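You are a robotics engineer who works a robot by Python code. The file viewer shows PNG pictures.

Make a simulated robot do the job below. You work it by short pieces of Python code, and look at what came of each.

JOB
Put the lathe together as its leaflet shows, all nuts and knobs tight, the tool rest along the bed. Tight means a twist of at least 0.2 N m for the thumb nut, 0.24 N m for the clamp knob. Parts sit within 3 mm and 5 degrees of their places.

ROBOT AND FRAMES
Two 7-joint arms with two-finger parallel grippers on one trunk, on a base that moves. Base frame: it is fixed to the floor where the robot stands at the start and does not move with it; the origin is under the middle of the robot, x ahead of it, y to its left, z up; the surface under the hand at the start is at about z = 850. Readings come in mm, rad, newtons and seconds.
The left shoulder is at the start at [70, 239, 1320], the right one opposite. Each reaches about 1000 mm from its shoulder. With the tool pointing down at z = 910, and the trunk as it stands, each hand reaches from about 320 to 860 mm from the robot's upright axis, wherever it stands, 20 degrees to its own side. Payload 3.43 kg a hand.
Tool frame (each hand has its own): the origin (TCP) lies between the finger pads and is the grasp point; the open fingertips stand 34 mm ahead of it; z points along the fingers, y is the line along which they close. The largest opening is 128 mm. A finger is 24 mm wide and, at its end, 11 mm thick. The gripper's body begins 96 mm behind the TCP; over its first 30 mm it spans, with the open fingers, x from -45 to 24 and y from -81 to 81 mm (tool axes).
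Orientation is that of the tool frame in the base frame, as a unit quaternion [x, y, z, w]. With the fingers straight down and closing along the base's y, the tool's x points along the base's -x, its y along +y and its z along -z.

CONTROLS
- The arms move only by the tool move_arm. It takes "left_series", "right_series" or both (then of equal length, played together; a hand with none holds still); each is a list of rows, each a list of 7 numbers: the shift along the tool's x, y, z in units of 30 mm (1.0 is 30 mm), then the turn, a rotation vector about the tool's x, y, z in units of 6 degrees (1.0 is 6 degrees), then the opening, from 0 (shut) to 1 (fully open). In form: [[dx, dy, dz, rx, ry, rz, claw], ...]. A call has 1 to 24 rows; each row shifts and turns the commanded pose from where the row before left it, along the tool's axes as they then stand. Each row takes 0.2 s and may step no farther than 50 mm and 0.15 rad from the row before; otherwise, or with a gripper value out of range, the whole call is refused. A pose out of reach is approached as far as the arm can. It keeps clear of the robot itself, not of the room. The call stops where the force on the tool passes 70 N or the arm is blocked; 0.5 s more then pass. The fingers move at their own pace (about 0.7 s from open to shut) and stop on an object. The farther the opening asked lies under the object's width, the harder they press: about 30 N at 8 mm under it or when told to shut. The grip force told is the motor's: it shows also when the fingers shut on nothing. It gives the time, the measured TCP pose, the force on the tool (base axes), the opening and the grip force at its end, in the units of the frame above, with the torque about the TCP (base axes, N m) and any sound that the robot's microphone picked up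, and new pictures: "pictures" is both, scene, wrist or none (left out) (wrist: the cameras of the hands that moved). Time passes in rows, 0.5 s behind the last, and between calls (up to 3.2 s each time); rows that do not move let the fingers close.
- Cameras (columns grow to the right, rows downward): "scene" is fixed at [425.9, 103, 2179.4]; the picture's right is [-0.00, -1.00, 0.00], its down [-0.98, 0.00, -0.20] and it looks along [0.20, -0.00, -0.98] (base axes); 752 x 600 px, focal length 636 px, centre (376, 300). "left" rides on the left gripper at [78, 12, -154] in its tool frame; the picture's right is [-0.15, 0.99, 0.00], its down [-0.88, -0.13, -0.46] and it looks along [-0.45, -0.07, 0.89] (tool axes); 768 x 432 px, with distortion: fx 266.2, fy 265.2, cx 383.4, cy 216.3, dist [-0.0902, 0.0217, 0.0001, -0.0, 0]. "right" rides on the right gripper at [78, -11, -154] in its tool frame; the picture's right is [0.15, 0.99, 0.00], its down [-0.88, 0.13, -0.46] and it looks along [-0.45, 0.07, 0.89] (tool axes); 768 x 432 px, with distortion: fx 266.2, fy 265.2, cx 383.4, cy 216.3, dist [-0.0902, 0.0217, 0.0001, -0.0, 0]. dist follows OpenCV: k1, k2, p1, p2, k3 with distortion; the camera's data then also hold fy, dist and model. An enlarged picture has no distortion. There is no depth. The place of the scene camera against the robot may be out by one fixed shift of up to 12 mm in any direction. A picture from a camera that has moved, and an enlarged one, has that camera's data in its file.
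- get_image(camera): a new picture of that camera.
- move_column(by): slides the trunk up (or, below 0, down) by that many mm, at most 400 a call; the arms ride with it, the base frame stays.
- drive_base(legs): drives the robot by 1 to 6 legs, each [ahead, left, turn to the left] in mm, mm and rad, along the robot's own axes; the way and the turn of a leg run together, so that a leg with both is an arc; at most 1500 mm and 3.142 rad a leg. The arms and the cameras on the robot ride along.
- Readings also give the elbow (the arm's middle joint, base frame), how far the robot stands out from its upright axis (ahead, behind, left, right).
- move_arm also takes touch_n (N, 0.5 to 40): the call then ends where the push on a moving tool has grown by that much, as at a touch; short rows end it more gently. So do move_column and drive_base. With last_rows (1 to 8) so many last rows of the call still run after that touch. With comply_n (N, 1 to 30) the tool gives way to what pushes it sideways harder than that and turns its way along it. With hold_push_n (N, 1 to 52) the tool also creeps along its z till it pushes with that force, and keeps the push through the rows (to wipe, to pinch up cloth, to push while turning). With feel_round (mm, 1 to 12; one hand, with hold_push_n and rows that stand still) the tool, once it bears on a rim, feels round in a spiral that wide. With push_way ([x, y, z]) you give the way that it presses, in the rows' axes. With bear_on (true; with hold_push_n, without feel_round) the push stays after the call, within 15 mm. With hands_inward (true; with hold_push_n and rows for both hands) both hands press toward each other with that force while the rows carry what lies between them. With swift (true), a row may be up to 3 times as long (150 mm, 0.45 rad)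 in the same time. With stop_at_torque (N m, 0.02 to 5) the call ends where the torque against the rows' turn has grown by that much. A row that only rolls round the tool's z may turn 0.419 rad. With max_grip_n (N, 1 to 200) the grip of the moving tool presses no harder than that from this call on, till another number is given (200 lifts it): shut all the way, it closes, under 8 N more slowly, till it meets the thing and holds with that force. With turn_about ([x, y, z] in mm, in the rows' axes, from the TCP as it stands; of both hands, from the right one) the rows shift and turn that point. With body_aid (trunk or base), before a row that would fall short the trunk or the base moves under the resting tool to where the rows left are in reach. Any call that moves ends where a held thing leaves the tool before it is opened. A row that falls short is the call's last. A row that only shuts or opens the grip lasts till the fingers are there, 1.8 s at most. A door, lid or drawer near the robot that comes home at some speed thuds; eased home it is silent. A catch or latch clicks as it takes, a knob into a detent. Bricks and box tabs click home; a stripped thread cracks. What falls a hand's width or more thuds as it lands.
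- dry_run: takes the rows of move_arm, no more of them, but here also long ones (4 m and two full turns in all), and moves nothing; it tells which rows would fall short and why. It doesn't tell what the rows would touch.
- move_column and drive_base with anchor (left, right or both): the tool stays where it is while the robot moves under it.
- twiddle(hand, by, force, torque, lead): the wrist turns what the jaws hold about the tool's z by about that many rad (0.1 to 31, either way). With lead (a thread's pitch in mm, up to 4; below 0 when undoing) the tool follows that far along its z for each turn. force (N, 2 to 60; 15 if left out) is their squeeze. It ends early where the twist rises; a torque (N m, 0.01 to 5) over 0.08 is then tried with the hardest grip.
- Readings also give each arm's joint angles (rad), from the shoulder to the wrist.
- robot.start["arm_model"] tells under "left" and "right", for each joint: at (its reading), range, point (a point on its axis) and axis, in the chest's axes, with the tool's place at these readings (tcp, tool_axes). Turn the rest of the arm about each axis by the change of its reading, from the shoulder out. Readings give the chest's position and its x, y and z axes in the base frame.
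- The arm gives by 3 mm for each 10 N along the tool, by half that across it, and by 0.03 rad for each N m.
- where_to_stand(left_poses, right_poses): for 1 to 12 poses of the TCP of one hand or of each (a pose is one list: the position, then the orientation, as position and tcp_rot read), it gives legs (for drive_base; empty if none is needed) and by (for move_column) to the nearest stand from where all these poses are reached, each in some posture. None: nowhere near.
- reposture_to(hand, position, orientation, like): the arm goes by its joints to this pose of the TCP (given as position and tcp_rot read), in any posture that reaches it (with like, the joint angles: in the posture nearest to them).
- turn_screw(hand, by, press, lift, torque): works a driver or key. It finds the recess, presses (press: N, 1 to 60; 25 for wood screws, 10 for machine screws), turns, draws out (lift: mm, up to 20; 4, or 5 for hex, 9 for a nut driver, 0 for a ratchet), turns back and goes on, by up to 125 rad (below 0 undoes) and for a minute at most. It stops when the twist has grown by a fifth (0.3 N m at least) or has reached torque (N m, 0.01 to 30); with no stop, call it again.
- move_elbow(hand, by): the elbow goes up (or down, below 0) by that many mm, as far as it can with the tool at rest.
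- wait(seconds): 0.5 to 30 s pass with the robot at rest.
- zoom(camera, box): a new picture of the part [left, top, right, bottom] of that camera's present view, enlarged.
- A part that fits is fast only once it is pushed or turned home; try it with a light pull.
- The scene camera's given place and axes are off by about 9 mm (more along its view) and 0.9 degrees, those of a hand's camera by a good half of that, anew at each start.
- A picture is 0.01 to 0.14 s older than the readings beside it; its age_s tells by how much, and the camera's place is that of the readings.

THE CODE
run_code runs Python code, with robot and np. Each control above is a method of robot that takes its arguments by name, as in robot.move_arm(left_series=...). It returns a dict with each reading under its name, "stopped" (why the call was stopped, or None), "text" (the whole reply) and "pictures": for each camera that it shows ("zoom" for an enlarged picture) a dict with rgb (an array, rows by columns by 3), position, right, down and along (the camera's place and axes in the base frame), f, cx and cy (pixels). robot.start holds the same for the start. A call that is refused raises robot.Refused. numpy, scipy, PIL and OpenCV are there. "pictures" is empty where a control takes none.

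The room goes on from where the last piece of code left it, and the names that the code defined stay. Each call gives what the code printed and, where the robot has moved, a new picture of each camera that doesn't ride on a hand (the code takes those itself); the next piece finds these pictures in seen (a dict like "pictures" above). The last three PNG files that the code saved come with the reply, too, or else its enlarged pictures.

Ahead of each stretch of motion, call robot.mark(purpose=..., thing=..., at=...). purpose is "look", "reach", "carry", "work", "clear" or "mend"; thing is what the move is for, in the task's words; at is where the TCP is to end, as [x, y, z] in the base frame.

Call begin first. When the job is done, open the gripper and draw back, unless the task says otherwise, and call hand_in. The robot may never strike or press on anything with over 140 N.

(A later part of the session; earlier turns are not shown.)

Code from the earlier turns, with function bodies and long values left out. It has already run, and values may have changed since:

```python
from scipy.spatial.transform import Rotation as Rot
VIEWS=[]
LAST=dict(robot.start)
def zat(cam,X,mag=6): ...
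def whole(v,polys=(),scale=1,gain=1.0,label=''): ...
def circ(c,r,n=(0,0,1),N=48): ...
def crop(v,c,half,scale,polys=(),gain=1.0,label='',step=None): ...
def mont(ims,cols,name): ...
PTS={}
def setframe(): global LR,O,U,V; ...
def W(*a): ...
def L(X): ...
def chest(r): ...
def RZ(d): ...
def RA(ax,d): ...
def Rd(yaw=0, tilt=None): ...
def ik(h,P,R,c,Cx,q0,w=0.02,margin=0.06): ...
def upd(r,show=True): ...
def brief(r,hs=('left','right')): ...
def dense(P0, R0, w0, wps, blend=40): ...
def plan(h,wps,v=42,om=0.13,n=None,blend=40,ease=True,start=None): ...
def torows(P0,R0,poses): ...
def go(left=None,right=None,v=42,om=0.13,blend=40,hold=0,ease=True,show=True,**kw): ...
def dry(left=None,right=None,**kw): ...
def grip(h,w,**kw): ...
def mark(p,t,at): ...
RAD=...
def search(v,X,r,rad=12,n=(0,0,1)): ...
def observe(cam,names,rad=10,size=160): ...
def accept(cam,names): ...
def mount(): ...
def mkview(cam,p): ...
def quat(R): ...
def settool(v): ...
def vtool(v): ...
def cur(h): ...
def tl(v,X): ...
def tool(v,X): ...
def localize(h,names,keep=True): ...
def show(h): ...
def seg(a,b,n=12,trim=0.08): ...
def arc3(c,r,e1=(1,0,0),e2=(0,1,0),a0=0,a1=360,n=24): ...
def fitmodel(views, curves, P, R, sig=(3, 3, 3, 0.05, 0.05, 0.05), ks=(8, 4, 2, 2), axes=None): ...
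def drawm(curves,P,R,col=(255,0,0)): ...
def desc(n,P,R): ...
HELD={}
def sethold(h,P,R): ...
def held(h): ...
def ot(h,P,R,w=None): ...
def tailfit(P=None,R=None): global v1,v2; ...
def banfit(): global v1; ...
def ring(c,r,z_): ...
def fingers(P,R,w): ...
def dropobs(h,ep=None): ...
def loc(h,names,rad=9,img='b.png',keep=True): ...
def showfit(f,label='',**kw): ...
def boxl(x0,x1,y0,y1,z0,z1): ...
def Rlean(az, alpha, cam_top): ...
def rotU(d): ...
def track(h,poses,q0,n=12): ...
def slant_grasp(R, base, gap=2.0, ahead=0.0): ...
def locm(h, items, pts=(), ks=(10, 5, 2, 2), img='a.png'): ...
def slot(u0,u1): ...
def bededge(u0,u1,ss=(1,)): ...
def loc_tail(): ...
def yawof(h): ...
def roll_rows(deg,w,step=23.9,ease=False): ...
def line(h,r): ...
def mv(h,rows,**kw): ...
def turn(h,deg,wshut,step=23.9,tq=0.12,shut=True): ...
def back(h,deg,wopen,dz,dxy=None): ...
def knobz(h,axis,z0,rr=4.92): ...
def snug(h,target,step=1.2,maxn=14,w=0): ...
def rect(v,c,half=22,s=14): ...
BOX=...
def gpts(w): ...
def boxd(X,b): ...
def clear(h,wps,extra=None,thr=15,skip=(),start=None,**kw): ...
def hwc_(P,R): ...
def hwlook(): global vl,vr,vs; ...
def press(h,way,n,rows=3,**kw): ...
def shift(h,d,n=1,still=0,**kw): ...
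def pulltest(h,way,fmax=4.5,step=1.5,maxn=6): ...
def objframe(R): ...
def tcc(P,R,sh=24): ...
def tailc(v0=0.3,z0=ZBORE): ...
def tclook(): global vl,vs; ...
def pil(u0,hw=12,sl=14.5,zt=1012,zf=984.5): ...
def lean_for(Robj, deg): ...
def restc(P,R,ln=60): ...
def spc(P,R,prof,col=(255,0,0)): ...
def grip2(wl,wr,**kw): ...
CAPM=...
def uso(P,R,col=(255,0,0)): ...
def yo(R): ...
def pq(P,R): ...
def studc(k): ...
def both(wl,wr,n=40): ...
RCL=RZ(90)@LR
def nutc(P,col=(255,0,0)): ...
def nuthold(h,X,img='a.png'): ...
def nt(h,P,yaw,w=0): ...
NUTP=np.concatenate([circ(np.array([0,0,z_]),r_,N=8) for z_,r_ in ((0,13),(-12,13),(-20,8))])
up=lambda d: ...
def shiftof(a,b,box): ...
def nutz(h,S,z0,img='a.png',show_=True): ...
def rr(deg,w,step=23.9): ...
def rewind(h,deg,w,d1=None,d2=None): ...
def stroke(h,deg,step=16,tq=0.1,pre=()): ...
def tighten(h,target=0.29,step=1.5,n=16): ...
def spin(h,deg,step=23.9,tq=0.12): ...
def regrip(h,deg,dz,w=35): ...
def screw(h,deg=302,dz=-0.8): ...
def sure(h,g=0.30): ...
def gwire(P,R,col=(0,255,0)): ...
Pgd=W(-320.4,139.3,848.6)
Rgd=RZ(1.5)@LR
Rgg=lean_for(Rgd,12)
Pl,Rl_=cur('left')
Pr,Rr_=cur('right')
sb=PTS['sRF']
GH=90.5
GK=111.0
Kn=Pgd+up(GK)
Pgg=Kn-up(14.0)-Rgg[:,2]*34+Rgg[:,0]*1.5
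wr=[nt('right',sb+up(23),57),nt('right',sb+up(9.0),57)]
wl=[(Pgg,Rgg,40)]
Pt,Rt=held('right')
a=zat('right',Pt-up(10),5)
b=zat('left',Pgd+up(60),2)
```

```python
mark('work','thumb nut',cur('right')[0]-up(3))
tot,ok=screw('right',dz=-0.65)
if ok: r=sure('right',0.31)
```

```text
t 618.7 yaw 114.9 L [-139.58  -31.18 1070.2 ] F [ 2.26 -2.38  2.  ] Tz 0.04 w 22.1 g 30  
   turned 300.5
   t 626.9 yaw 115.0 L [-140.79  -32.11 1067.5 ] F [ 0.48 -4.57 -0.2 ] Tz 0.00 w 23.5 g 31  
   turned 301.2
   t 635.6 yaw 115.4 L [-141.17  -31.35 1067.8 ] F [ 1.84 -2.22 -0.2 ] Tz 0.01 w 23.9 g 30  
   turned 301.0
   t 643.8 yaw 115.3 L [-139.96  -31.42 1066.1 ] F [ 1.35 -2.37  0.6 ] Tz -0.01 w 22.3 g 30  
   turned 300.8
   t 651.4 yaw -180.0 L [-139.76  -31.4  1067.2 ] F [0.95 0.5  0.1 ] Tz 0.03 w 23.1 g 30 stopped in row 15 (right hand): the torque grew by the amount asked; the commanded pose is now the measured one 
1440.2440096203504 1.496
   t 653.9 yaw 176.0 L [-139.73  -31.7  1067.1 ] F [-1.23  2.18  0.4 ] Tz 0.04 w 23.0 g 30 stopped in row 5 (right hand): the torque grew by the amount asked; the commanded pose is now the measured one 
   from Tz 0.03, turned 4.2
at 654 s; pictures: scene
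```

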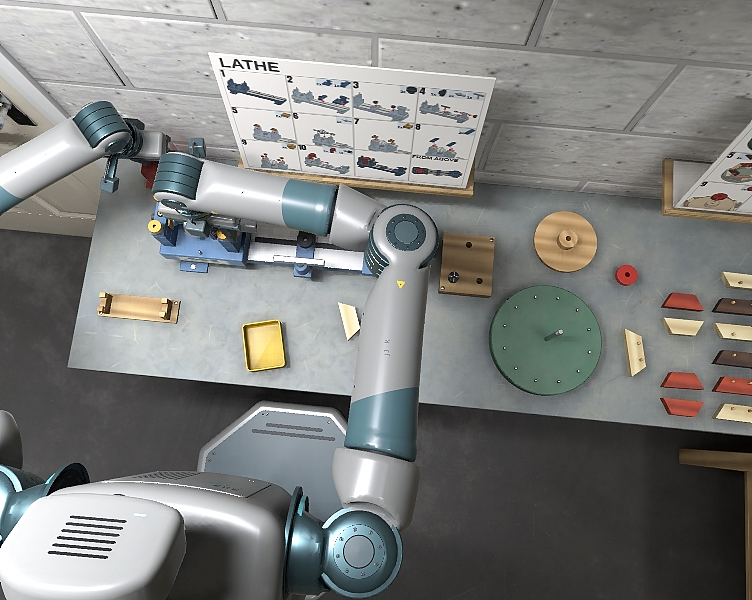

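```python
c0,Cx0=chest(LAST)
Bdc=W(311.8,-35.1,874.5)
def Rplace(al,cam_above):
    a=np.radians(al); z_=np.array([-np.cos(a),0,-np.sin(a)]); x_=np.array([-np.sin(a),0,np.cos(a)])*(1 if cam_above else -1)
    return LR@np.stack([x_,np.cross(z_,x_),z_],1)
qR=np.array(LAST['right_joint angles'])
for ct in (True,False):
    for az in (90,120,150):
        R=Rlean(az,40,ct); P=slant_grasp(R,Bdc)
        for q7 in ((1.5,) if ct else (-1.5,)):
            q,e1,e2=ik('right',P,R,c0,Cx0,np.array([1.4,0.9,-1.7,2.0,-2.0,1.0,q7]))
            print('pick',ct,az,np.round(LR.T@R[:,2],2),np.round(LR.T@R[:,0],2),np.round(L(P),1),np.round(q,2),round(e1,1),round(e2,2))
for ca in (True,False):
    R=Rplace(40,ca)
    for q7 in ((0,) if ca else (-2.8,2.8)):
        q,e1,e2=ik('right',W(-50,0,1019),R,c0,Cx0,np.array([1.4,0.6,-1.7,1.9,-2.0,1.0,q7]))
        print('place',ca,np.round(q,2),round(e1,1),round(e2,2))
d=zat('scene',Bdc+up(15),6); n_=zat('scene',W(-90,0,999),6)
VI={v['id']:v for v in VIEWS}
mont([crop(d,(376,300),(128,100),3),crop(VI[500],(290,142),(48,36),8)],2,'a.png')
```

```text
pick True 90 [ 0.    0.64 -0.77] [0.   0.77 0.64] [311.8 -47.8 910.3] [ 0.72  1.22 -1.28  2.19 -2.8   1.02  1.28] 0.0 0.0
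pick True 120 [-0.32  0.56 -0.77] [-0.38  0.66  0.64] [318.1 -46.1 910.3] [ 1.27  1.32 -1.91  2.03 -2.44  0.42  0.68] 0.0 0.0
pick True 150 [-0.56  0.32 -0.77] [-0.66  0.38  0.64] [322.8 -41.4 910.3] [ 1.28  1.28 -1.85  1.77 -1.11  0.5  -1.01] 0.0 0.0
pick False 90 [ 0.    0.64 -0.77] [-0.   -0.77 -0.64] [311.8 -47.8 910.3] [ 0.71  1.22 -1.28  2.19 -2.8   1.02 -1.86] 0.0 0.0
pick False 120 [-0.32  0.56 -0.77] [ 0.38 -0.66 -0.64] [318.1 -46.1 910.3] [ 1.3   1.32 -1.94  2.03 -2.46  0.41 -2.44] 0.0 0.0
pick False 150 [-0.56  0.32 -0.77] [ 0.66 -0.38 -0.64] [322.8 -41.4 910.3] [ 1.7   1.17 -2.51  1.92 -2.21  0.08 -2.94] 29.2 9.17
place True [ 1.27  0.66 -1.54  1.76 -1.28  0.72 -0.74] 0.0 0.0
place False [ 1.86  0.42 -2.48  1.76 -2.77 -0.34 -2.05] 0.0 0.0
place False [ 1.25  0.66 -1.51  1.76 -1.31  0.75  2.41] 0.0 0.0
at 654 s; pictures: a.png
```

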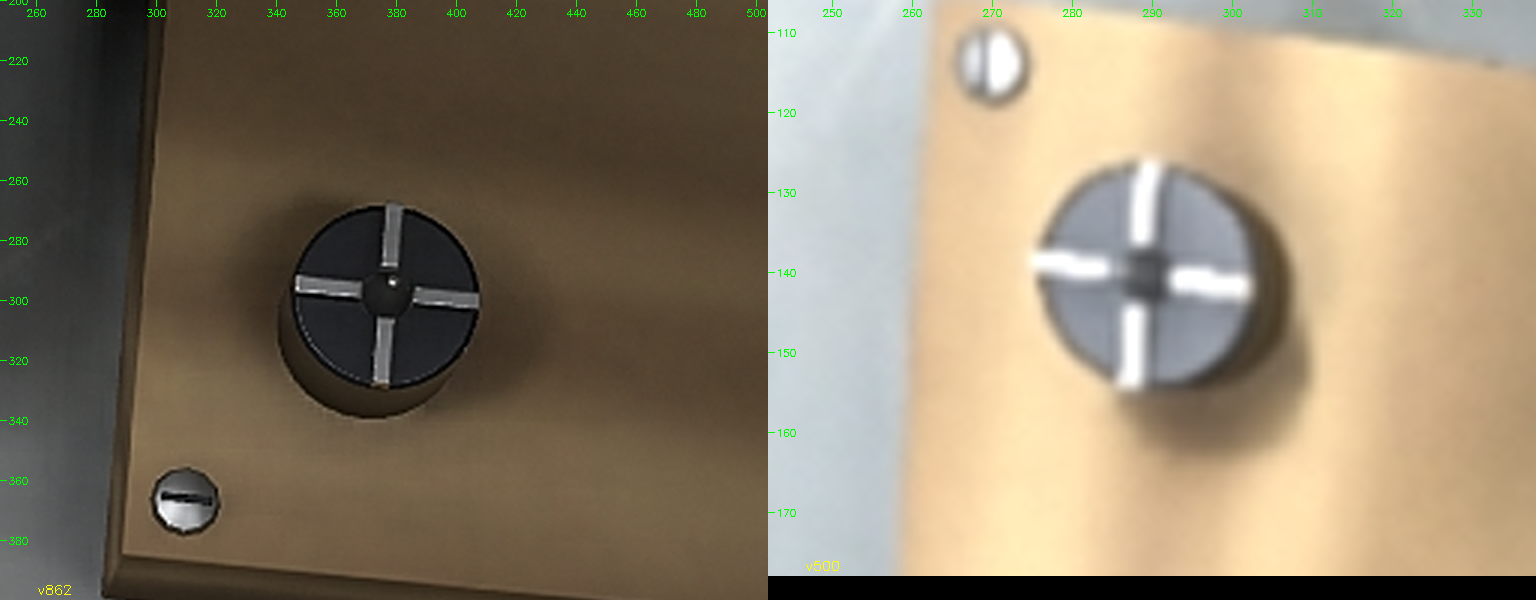

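```python
PTS['nRF']=W(-139.91,-30.81,1044.5); RAD['nRF']=3.35; sb=PTS.pop('sRF')
BOX['nutRF']=(-152,-128,-43,-19,1024,1044.5)
mark('reach','guard',Pgg)
grip2(0,38)
loc('right',['nRB','usR','nLF','usL','nLB'],rad=28)
nutz('right',sb,1044.5,img='c.png')
b=zat('left',Pgd+up(55),3)
GM=[seg((-38,-27.5,GH),(38,-27.5,GH),16),seg((-61,-27.5,3),(-61,20,3),12),seg((61,-27.5,3),(61,-5,3),12),seg((-61,-27.5,0),(-40,-27.5,0),8),seg((61,-27.5,0),(40,-27.5,0),8),seg((-16,27.5,GH),(16,27.5,GH),8)]
mont([whole(b,gwire(Pgd,Rgd),gain=1.5,scale=2)],1,'a.png')
```

```text
t 654.4 yaw 1.7 L [-320.   130.4  978.4] F [-0.62 -0.77  1.  ] Tz 0.00 w 23.3 g 30  
   t 654.4 yaw 176.0 L [-139.84  -31.61 1067.2 ] F [ 0.41 -0.06 -0.1 ] Tz -0.01 w 38.0 g 0  
loc right ('nRB', 'usR', 'nLF', 'usL', 'nLB') chi2 4.2 [ 0.18 -1.19  0.39  0.48  0.05 -0.56]
right at [-140.1   -30.91 1066.15] z [0.0052, 0.0021, -1.0] yaw 176.06
nut top z 1044.57  lateral miss 0.05 r 3.36
at 654 s; pictures: scene, b.png, c.png, a.png
```

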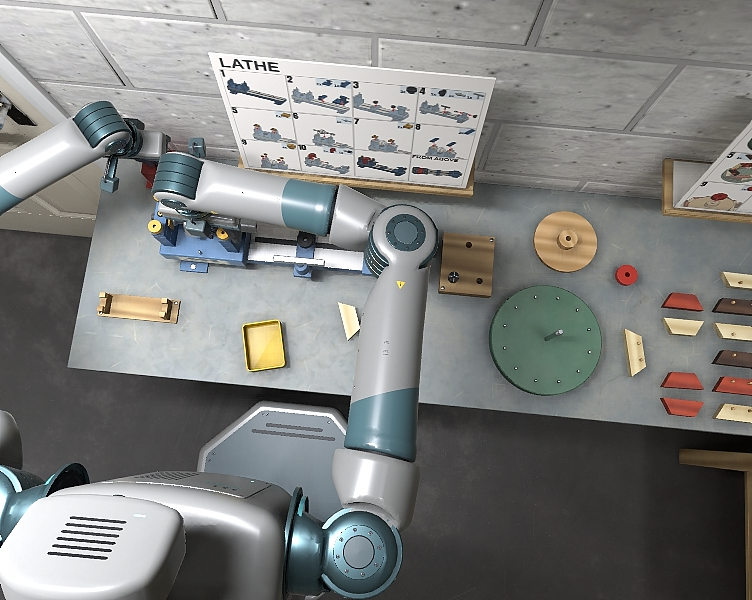

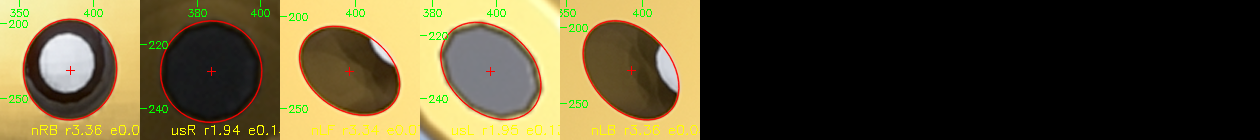

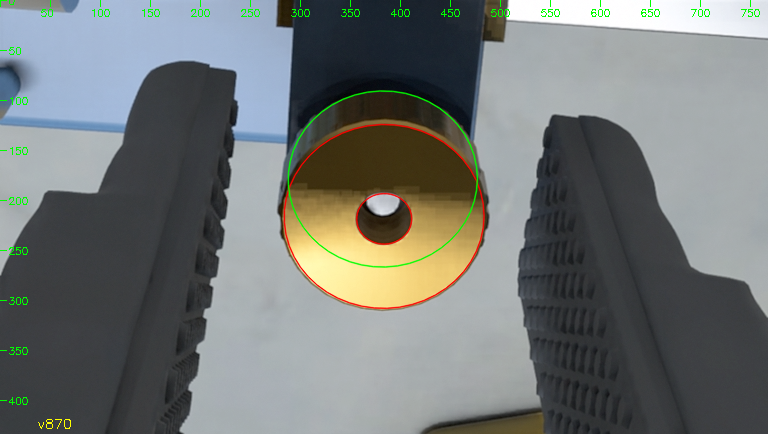

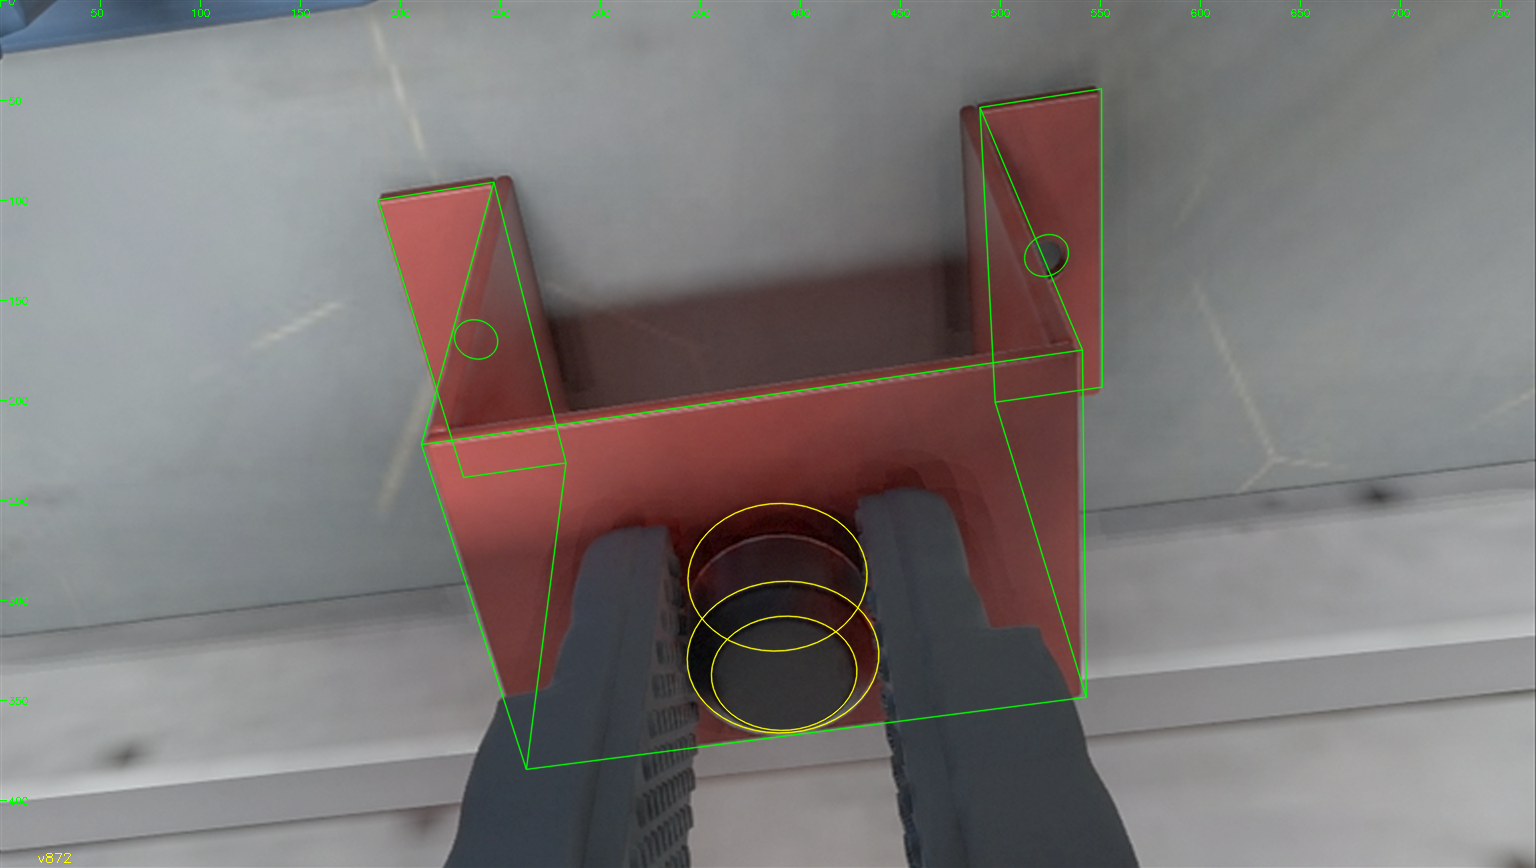

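```python
sethold('left',Pgd+0.3*V,Rgd); PTS.pop('gh')
for k in ('guard','gknob'): BOX.pop(k)
GP=np.array([[x,y,z_] for y in (-27.5,0,27.5) for x,z_ in ((-61,0),(-50,0),(-37.5,0),(-37.5,30),(-37.5,60),(-41,90),(0,87),(41,90),(37.5,60),(37.5,30),(37.5,0),(50,0),(61,0))],float)
RGP=RZ(-90)@LR
wl=[ot('left',Pgd+up(50)-3*V,Rgd,0),ot('left',W(-322,118,1010),RZ(-5)@LR,0),ot('left',W(-290,85,1075),RZ(-40)@LR,0),ot('left',W(-215,12,1066),RZ(-86)@LR,0),ot('left',W(-205,0.2,1056),RGP,0),ot('left',W(-205,0.2,1040),RGP,0)]
Rdg=Rlean(108,40,True); Pdg=slant_grasp(Rdg,Bdc)
Pr,Rr_=cur('right')
wr=[(Pr+up(42),Rr_,38),(W(120,-85,1108),Rlean(96,12,True),38),(W(325,-125,1040),Rlean(106,34,True),38),(Pdg-Rdg[:,2]*70,Rdg,38),(Pdg-Rdg[:,2]*32,Rdg,38)]
clear('left',wl,extra=GP,thr=20); clear('right',wr+[(Pdg,Rdg,36)],thr=25); both(wl,wr); dry(left=wl,right=wr+[(Pdg,Rdg,36)])
```

```text
clearance [(('part', 'table'), (4.2, [-320.0, 130.0, 982.0])), (('part', 'nutLB'), (5.8, [-306.0, 90.0, 1179.0])), (('part', 'pul'), (10.4, [-214.0, 0.0, 1170.0])), (('part', 'sLB'), (17.6, [-305.0, 89.0, 1181.0])), (('part', 'capL'), (19.8, [-312.0, 96.0, 1166.0]))]
clearance [(('finger', 'holder'), (2.5, [316.0, -47.0, 910.0])), (('finger', 'dc'), (5.3, [316.0, -47.0, 910.0])), (('finger', 'nutRF'), (6.2, [-140.0, -31.0, 1070.0])), (('finger', 'capR'), (13.1, [-140.0, -31.0, 1070.0])), (('finger', 'pul'), (14.9, [-140.0, -31.0, 1070.0])), (('finger', 'sRF'), (15.9, [-140.0, -31.0, 1070.0])), (('finger', 'bossR'), (18.1, [-140.0, -31.0, 1070.0])), (('finger', 'spin'), (24.3, [-140.0, -31.0, 1070.0])), (('finger', 'pR'), (24.8, [-140.0, -31.0, 1070.0]))]
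hands apart 84 at 1/40
every row is in reach
at 654 s; pictures: scene
```

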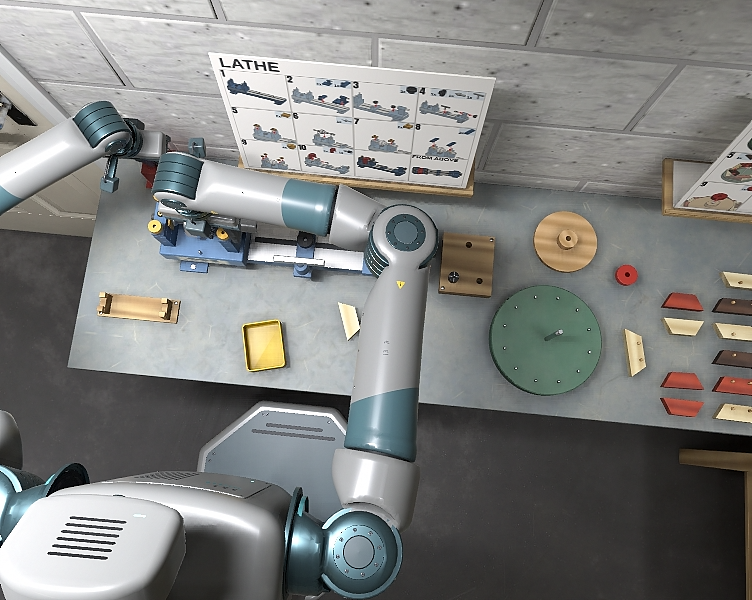

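```python
wl=[ot('left',Pgd+up(50)-3*V,Rgd,0),ot('left',W(-322,122,1052),RZ(-4)@LR,0),ot('left',W(-285,85,1080),RZ(-40)@LR,0),ot('left',W(-213,10,1068),RZ(-86)@LR,0),ot('left',W(-205,0.2,1056),RGP,0),ot('left',W(-205,0.2,1040),RGP,0)]
clear('left',wl,extra=GP,thr=20); both(wl,wr)
mark('carry','guard',ot('left',W(-205,0.2,947.5),RGP)[0])
r=go(left=wl,right=wr,v=36)
loc('left',['nLB','nLF','usL','nRB','nRF'],rad=28)
Pt,Rt=held('left'); print(L(Pt),yo(Rt))
b=zat('left',Pt+up(20),2.2)
s=zat('scene',W(-205,0,1030),5)
pins=[(circ(W(-205,v_,z_),r_),(255,0,0)) for v_ in (-51.1,51.5) for z_,r_ in ((961.5,2),(947.5,3))]
mont([whole(b,gwire(Pt,Rt)+pins,gain=1.3,scale=1.8),whole(s,gwire(Pt,Rt)+pins,scale=1.2)],1,'a.png')
```

```text
clearance [(('part', 'table'), (4.2, [-320.0, 130.0, 982.0])), (('part', 'pul'), (10.4, [-214.0, 0.0, 1170.0]))]
hands apart 84 at 1/40
t 659.6 stopped: None {"left joints allow a turn about the tool's z of": [2.443, -3.491], "right joints allow a turn about the tool's z of": [2.094, -4.189], 'stops so far': '1, the hardest at 78 N'}
  left L [-215.93   -0.17 1169.2 ] z [0.206, -0.009, -0.978] yaw -89.83 F [ 0.15 -0.49 -1.4 ] T [-0.03  0.03 -0.01] w 23.3 g 30.2 q [ 1.56  0.69 -1.33  1.82  1.72 -1.61 -0.41]
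  right L [321.34 -67.74 933.7 ] z [-0.201, 0.61, -0.766] yaw -161.98 F [-0.73  0.23 -0.6 ] T [-0.01 -0.04 -0.02] w 38.0 g 0.1 q [ 0.99  1.38 -1.57  2.2  -2.63  0.68  0.98]
loc left ('nLB', 'nLF', 'usL') chi2 1.0 [ 0.25 -0.72  0.14  0.4   0.1  -0.19]
left at [-215.21    1.13 1169.28] z [0.2062, -0.0061, -0.9785] yaw -89.85
[-206.47    0.85 1039.53] -90.07995844518226
at 660 s; pictures: scene, b.png, a.png
```

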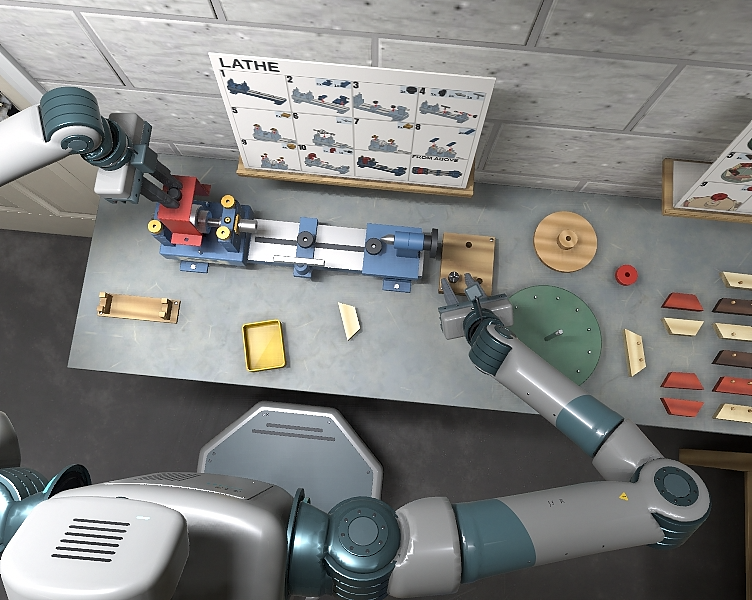

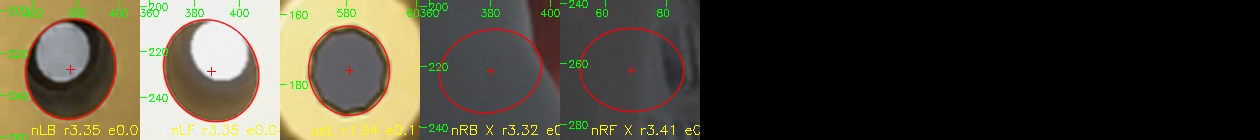

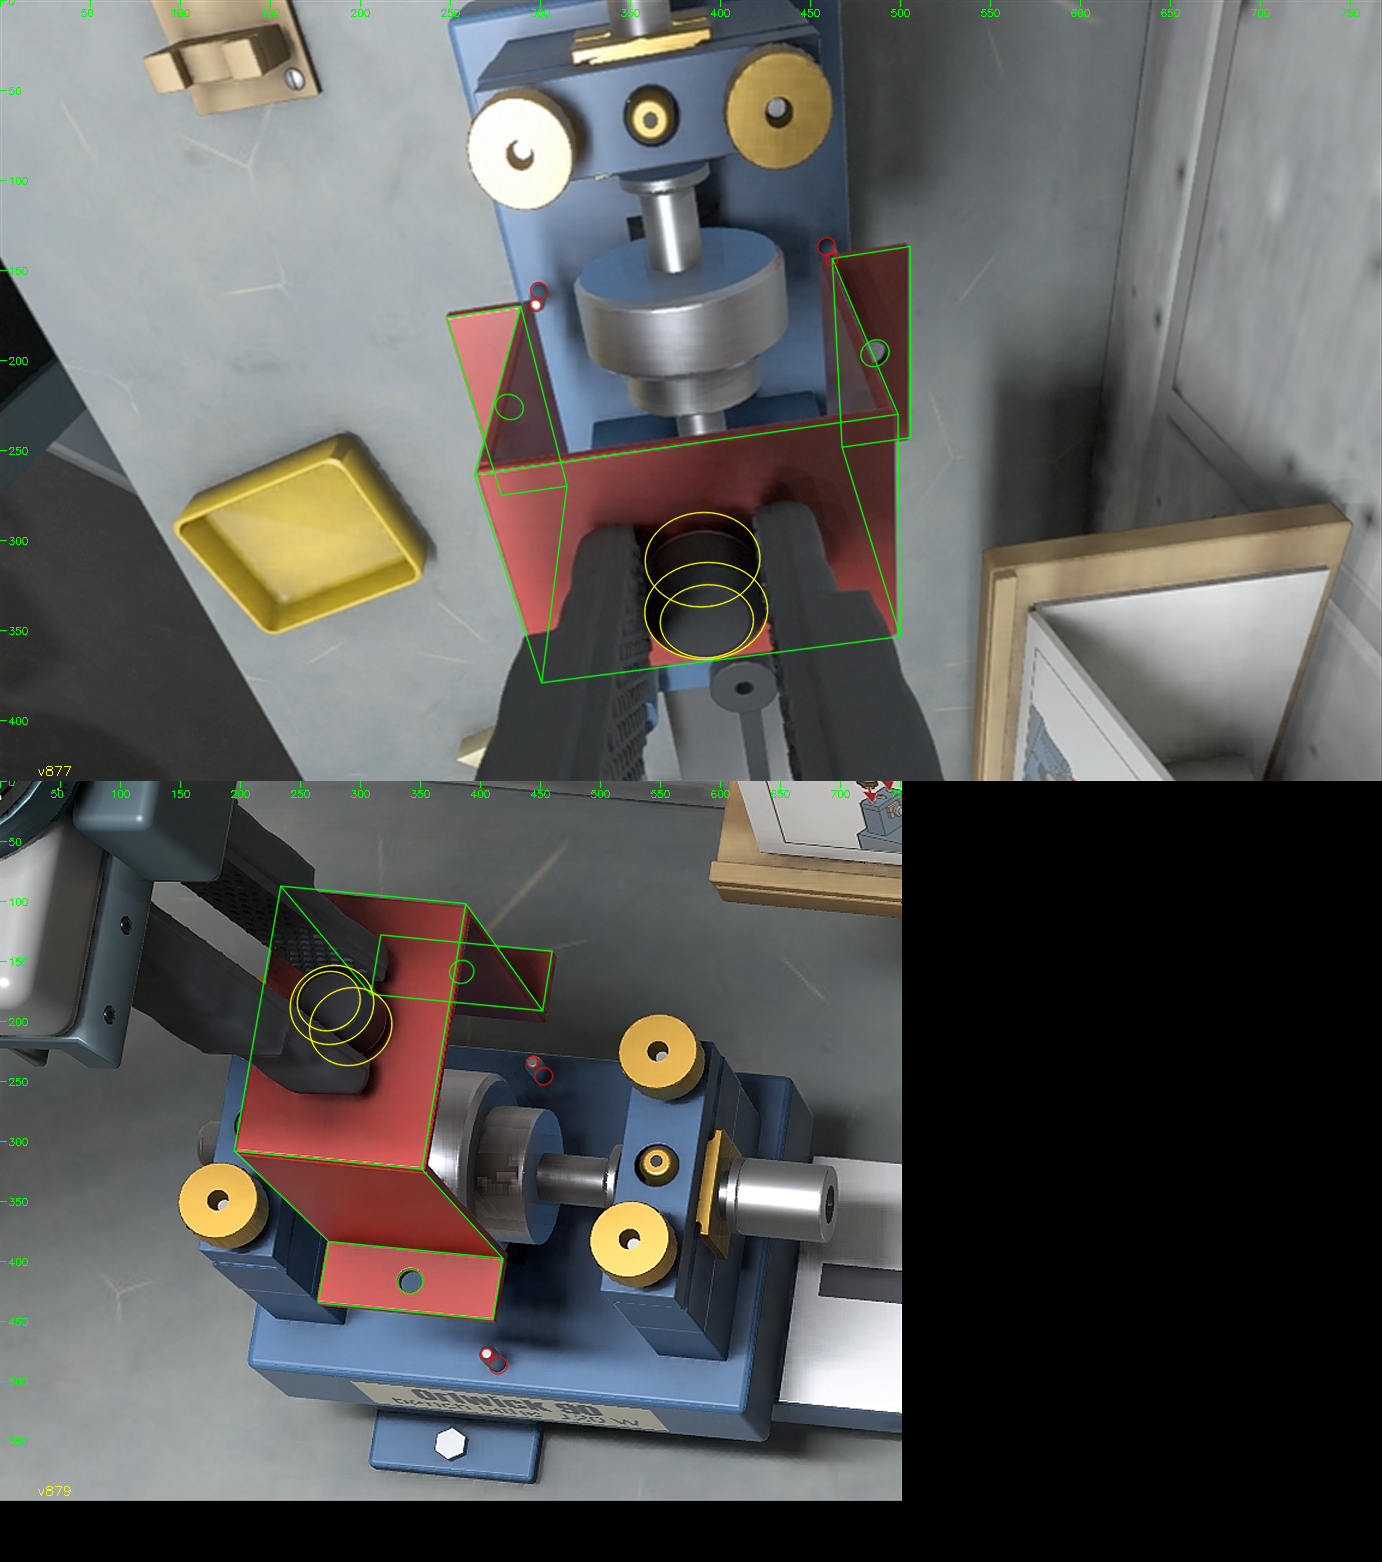

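```python
loc('right',['hole','wd'],rad=24)
def dcc(B,R,col=(255,0,0),sh=25):
    return [(circ(B+R[:,2]*z_,r_,R[:,2]),col) for z_,r_ in ((0,10.5),(16,10.5),(23.5,0.6),(-sh,6))]
a=zat('right',Bdc+up(12),5)
mont([whole(a,dcc(Bdc,LR),gain=1.3,scale=2)],1,'a.png')
```

```text
loc right ('wd',) chi2 0.9 [ 0.32  0.71 -0.55 -0.35 -0.02 -0.23]
right at [321.44 -68.09 934.08] z [-0.2001, 0.6098, -0.7669] yaw -162.11
at 660 s; pictures: b.png, a.png
```

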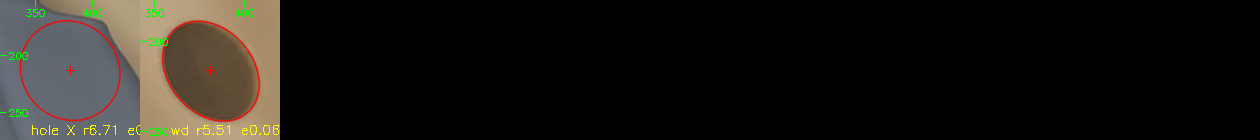

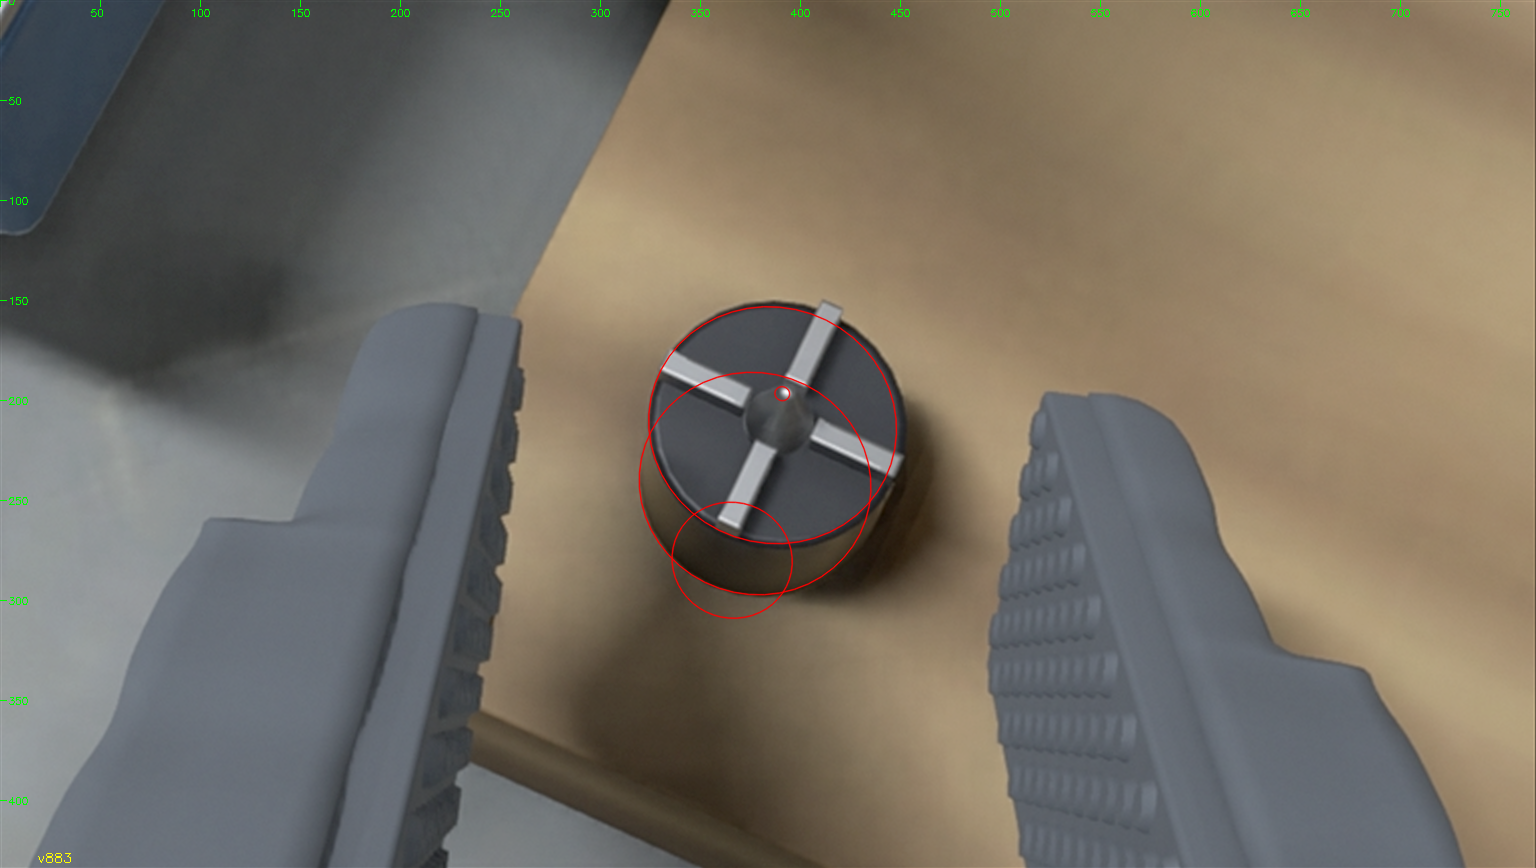

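```python
Bdc=Bdc+0.25*U; Pdg=slant_grasp(Rdg,Bdc)
wl=[ot('left',W(-205,0.2,1028),RGP,0),ot('left',W(-205,0.2,965.5),RGP,0)]
wr=[(Pdg,Rdg,35)]
r=go(left=wl,right=wr,v=14,blend=6)
loc('left',['nLB','nLF','usL'],rad=24)
Pt,Rt=held('left'); print(L(Pt),yo(Rt))
b=zat('left',Pt+up(10),3)
s=zat('scene',W(-205,-30,970),6)
c=zat('right',Bdc+up(12),5); show('right'); print(L(Pdg))
def dcc(B,R,col=(255,0,0),sh=25):
    return [(circ(B+R[:,2]*z_,r_,R[:,2]),col) for z_,r_ in ((0,11),(16,11),(23.5,0.6),(-sh,6))]
mont([whole(b,gwire(Pt,Rt)+pins,gain=1.3),crop(s,(376,350),(128,72),3,gwire(Pt,Rt)+pins),whole(c,dcc(Bdc,LR)),crop(s,(376,350),(128,72),3)],2,'a.png')
```

```text
t 661.5 stopped: None {"left joints allow a turn about the tool's z of": [2.443, -3.316], "right joints allow a turn about the tool's z of": [4.014, -4.189], 'stops so far': '1, the hardest at 78 N'}
  left L [-213.49   -0.41 1095.  ] z [0.206, -0.009, -0.978] yaw -89.83 F [-0.17 -0.32 -1.5 ] T [0.05 0.01 0.05] w 23.3 g 30.2 q [ 1.46  0.7  -1.38  1.85  1.61 -1.52 -0.43]
  right L [316.51 -46.63 909.8 ] z [-0.201, 0.614, -0.763] yaw -162.10 F [-0.19  0.88 -1.  ] T [0.04 0.01 0.  ] w 35.1 g 0.0 q [ 0.96  1.31 -1.56  2.12 -2.67  0.65  1.  ]
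loc left ('nLB', 'nLF', 'usL') chi2 5.7 [ 1.09 -1.13 -0.09  0.75  0.68 -0.68]
left at [-213.61    0.7  1094.36] z [0.2059, -0.0057, -0.9786] yaw -89.87
[-204.92    0.48  964.6 ] -90.0870936411048
right at [316.36 -47.24 910.29] z [-0.2013, 0.6137, -0.7635] yaw -162.09
[315.96 -47.14 910.26]
at 662 s; pictures: scene, b.png, a.png
```

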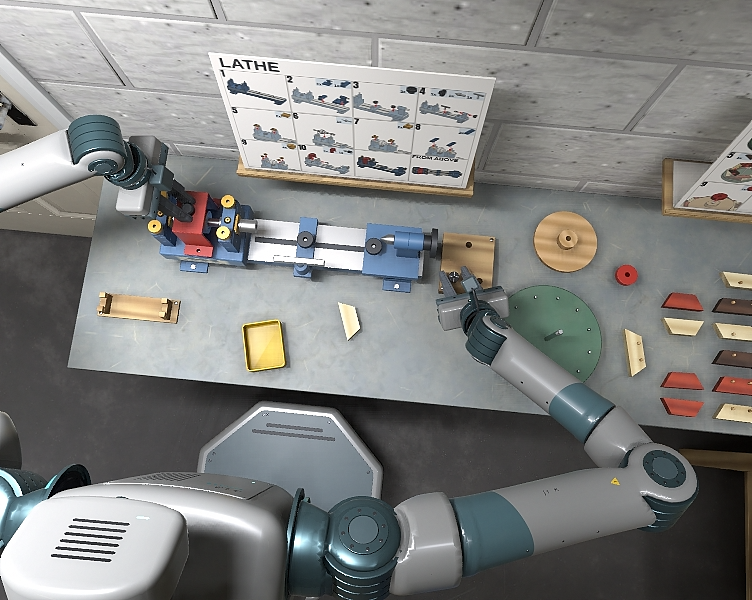

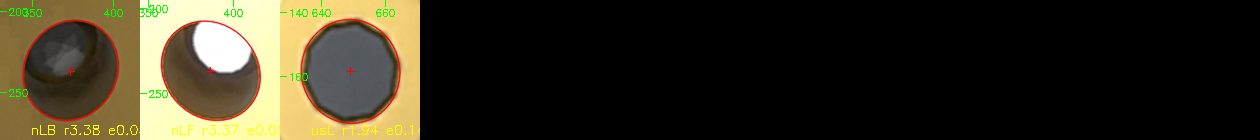

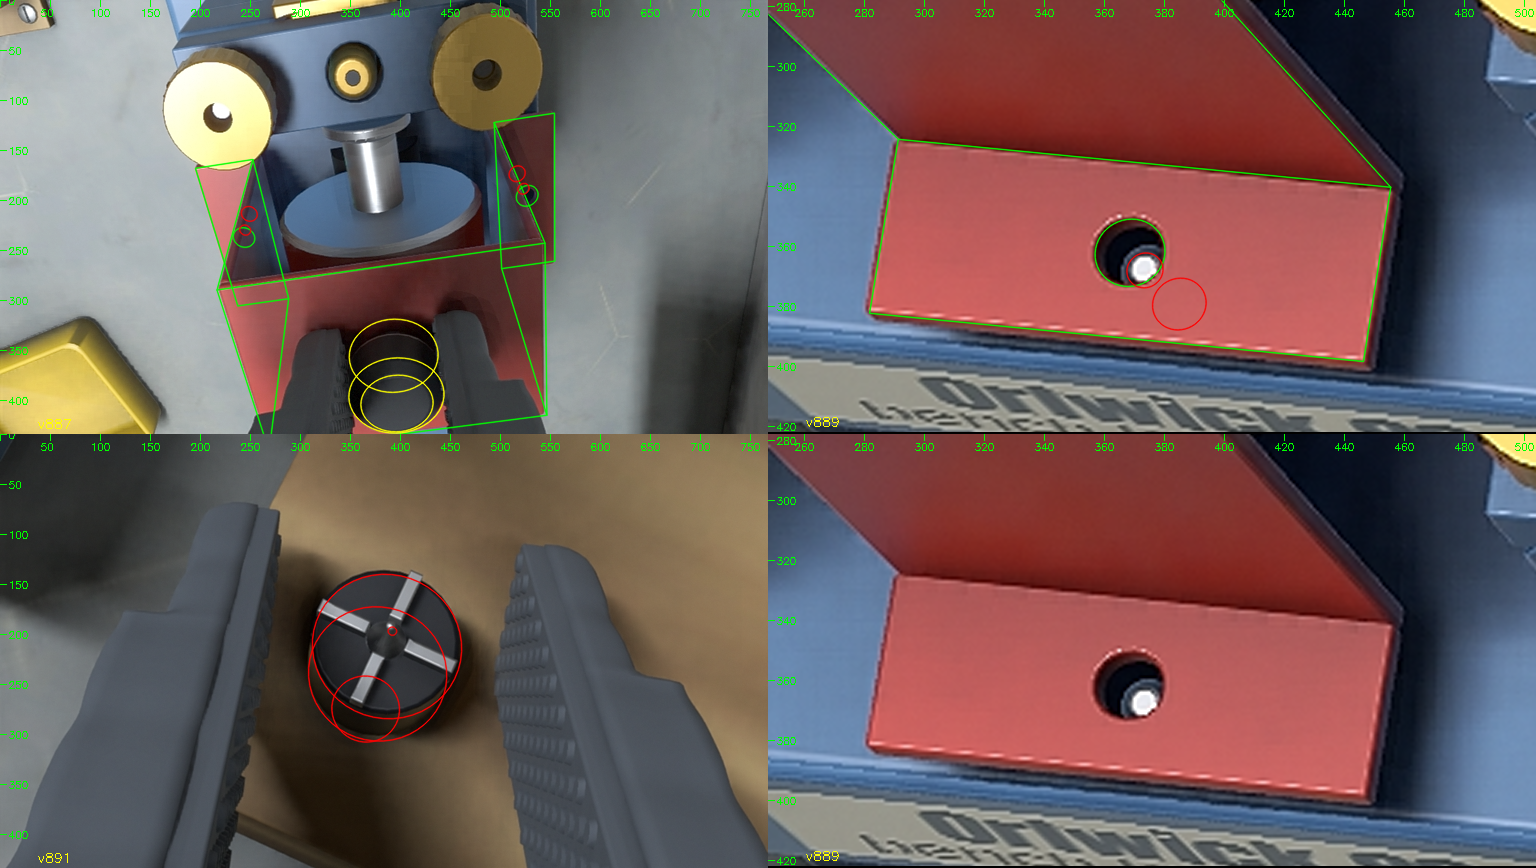

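```python
r=shift('left',up(-18.6)-0.2*V,n=5,touch_n=8)
loc('left',['nLB','nLF','usL'],rad=24)
Pt,Rt=held('left'); print(L(Pt),yo(Rt))
b=zat('left',Pt+up(10),3)
s=zat('scene',W(-205,-30,970),6)
mont([whole(b,gwire(Pt,Rt)+pins,gain=1.3),crop(s,(376,350),(128,72),3,gwire(Pt,Rt)+pins)],2,'a.png')
```

```text
t 663.0 yaw -89.9 L [-215.15    0.02 1079.4 ] F [-0.54  0.35  3.7 ] Tz -0.01 w 23.3 g 30  
loc left ('nLB', 'nLF', 'usL') chi2 4.8 [ 0.76  0.33 -0.3  -0.49  0.43 -0.97]
left at [-214.81   -0.34 1077.93] z [0.2083, -0.0039, -0.9781] yaw -89.93
[-205.8    -0.31  948.19] -90.12272651514363
at 663 s; pictures: scene, b.png, a.png
```

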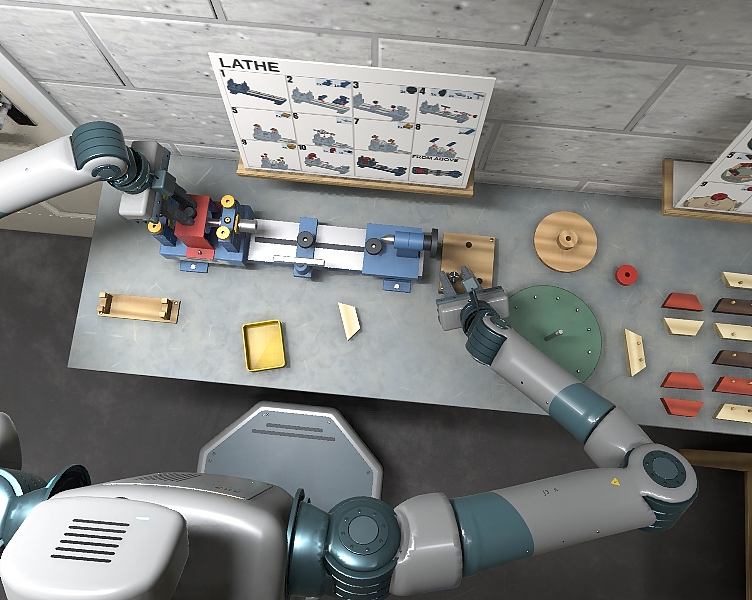

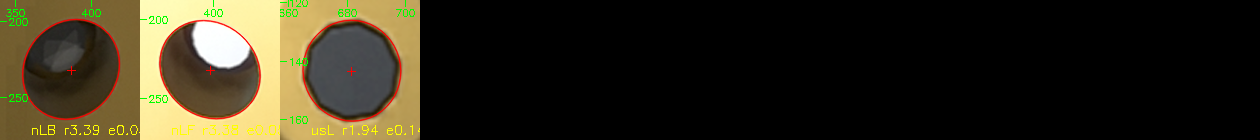

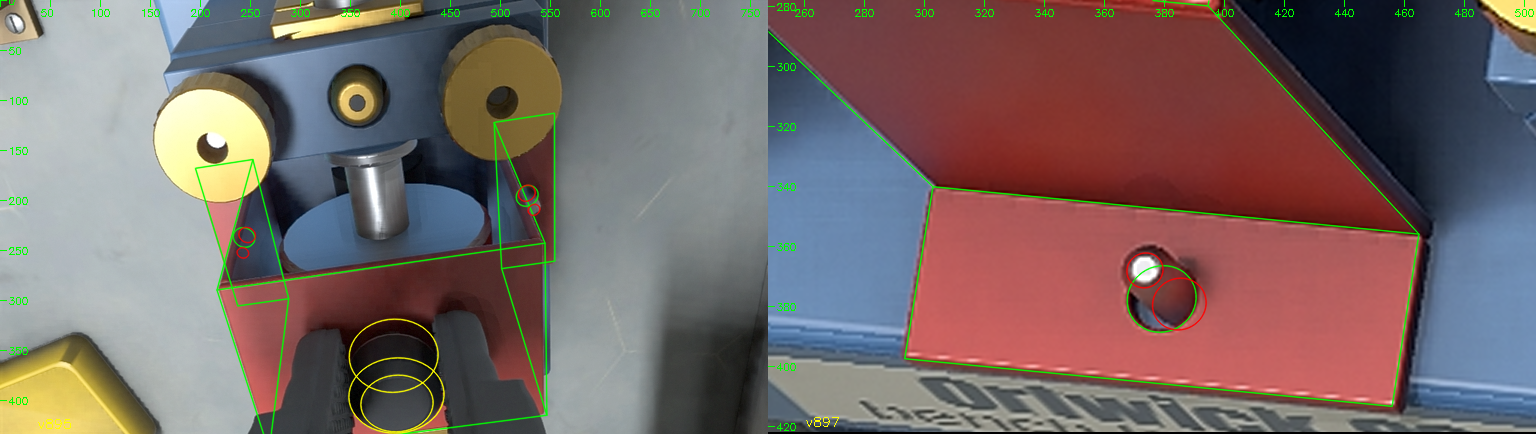

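```python
mark('reach','drive centre',Pdg)
grip2(40,0)
BOX['guard']=(-233,-177,-41,41,948,1039); BOX['gknob']=(-217,-193,-12,12,1039,1060); BOX.pop('dc')
c=zat('right',Bdc+up(12),6)
Ro=objframe(Rdg); P,R=cur('right')
DCM=[arc3((0,0,16),10.8,n=36)]
B0=Bdc+R[:,1]*((P-Bdc)@R[:,1])
Bf,_=fitmodel([c],[arc3((0,0,16),10.8,a0=-50,a1=50),arc3((0,0,0),10.8,a0=130,a1=230)],B0,Ro,sig=(1.5,1.5,.01,.0001,.0001,.0001),ks=(8,4,2))[:2]
sethold('right',Bf,Ro); print(L(Bf),HELD['right'])
mont([whole(c,dcc(Bf,Ro),gain=1.3,scale=1.6)],1,'a.png')
RDP=np.stack([-np.array([0,0,1.]),V,U],1)
DCP=np.concatenate([circ(np.array([0,0,z_]),r_,N=8) for z_,r_ in ((16,11),(0,11),(-26,6))])
from scipy.spatial.transform import Slerp
sl_=Slerp([0,1],Rot.from_matrix([Ro,RDP])); Rs=lambda s: sl_(s).as_matrix()
w1=ot('right',Bf+up(33),Ro,0)
wr=[ot('right',W(312,-60,965),Ro,0),ot('right',W(240,-115,1045),Rs(0.3),0),ot('right',W(50,-45,1075),Rs(0.85),0),ot('right',W(-45,0.2,1050),RDP,0),ot('right',W(-55,0.2,999),RDP,0)]
Pl,Rl_=cur('left')
wl=[(Pl+up(45),Rl_,40),(W(-270,-100,1135),Rd(-80),50),(W(-330,-170,1120),Rd(-70),60)]
clear('right',[w1]+wr,extra=DCP,thr=30); clear('left',wl,thr=25); both(wl,[w1]+wr); dry(left=wl,right=[w1]+wr)
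```

```text
t 664.5 yaw -89.9 L [-214.87    0.25 1079.7 ] F [ 0.6  -0.94 -0.3 ] Tz 0.02 w 40.2 g 0  
   t 664.5 yaw -161.7 L [316.08 -46.38 910.  ] F [ 0.65 -0.43 -0.4 ] Tz 0.01 w 20.2 g 30  
  fit dx [ 0.01 -0.46  0.  ] drot(deg) [0. 0. 0.] med err 0.55
[312.76 -34.86 874.5 ] (array([-14.2 ,   0.46,  35.47]), array([[ 0.77,  0.  ,  0.64],
       [ 0.  , -1.  ,  0.  ],
       [ 0.64, -0.  , -0.77]]))
clearance [(('part', 'holder'), (-12.1, [316.0, -46.0, 923.0])), (('part', 'table'), (4.1, [316.0, -46.0, 915.0])), (('finger', 'holder'), (7.0, [316.0, -46.0, 915.0])), (('part', 'spin'), (9.0, [-19.0, 1.0, 1011.0])), (('cam', 'tcin'), (15.4, [-19.0, 1.0, 1011.0])), (('cam', 'barrel'), (20.4, [-19.0, 1.0, 1011.0])), (('body', 'shelf'), (23.3, [-19.0, 1.0, 1011.0])), (('finger', 'hw'), (25.6, [315.0, -64.0, 984.0])), (('finger', 'restin'), (27.3, [-19.0, 1.0, 1011.0]))]
clearance [(('finger', 'gknob'), (7.8, [-215.0, 0.0, 1083.0])), (('finger', 'guard'), (8.1, [-215.0, 0.0, 1083.0])), (('finger', 'pul'), (16.1, [-215.0, 0.0, 1083.0]))]
hands apart 306 at 36/40
every row is in reach
at 665 s; pictures: scene, a.png
```

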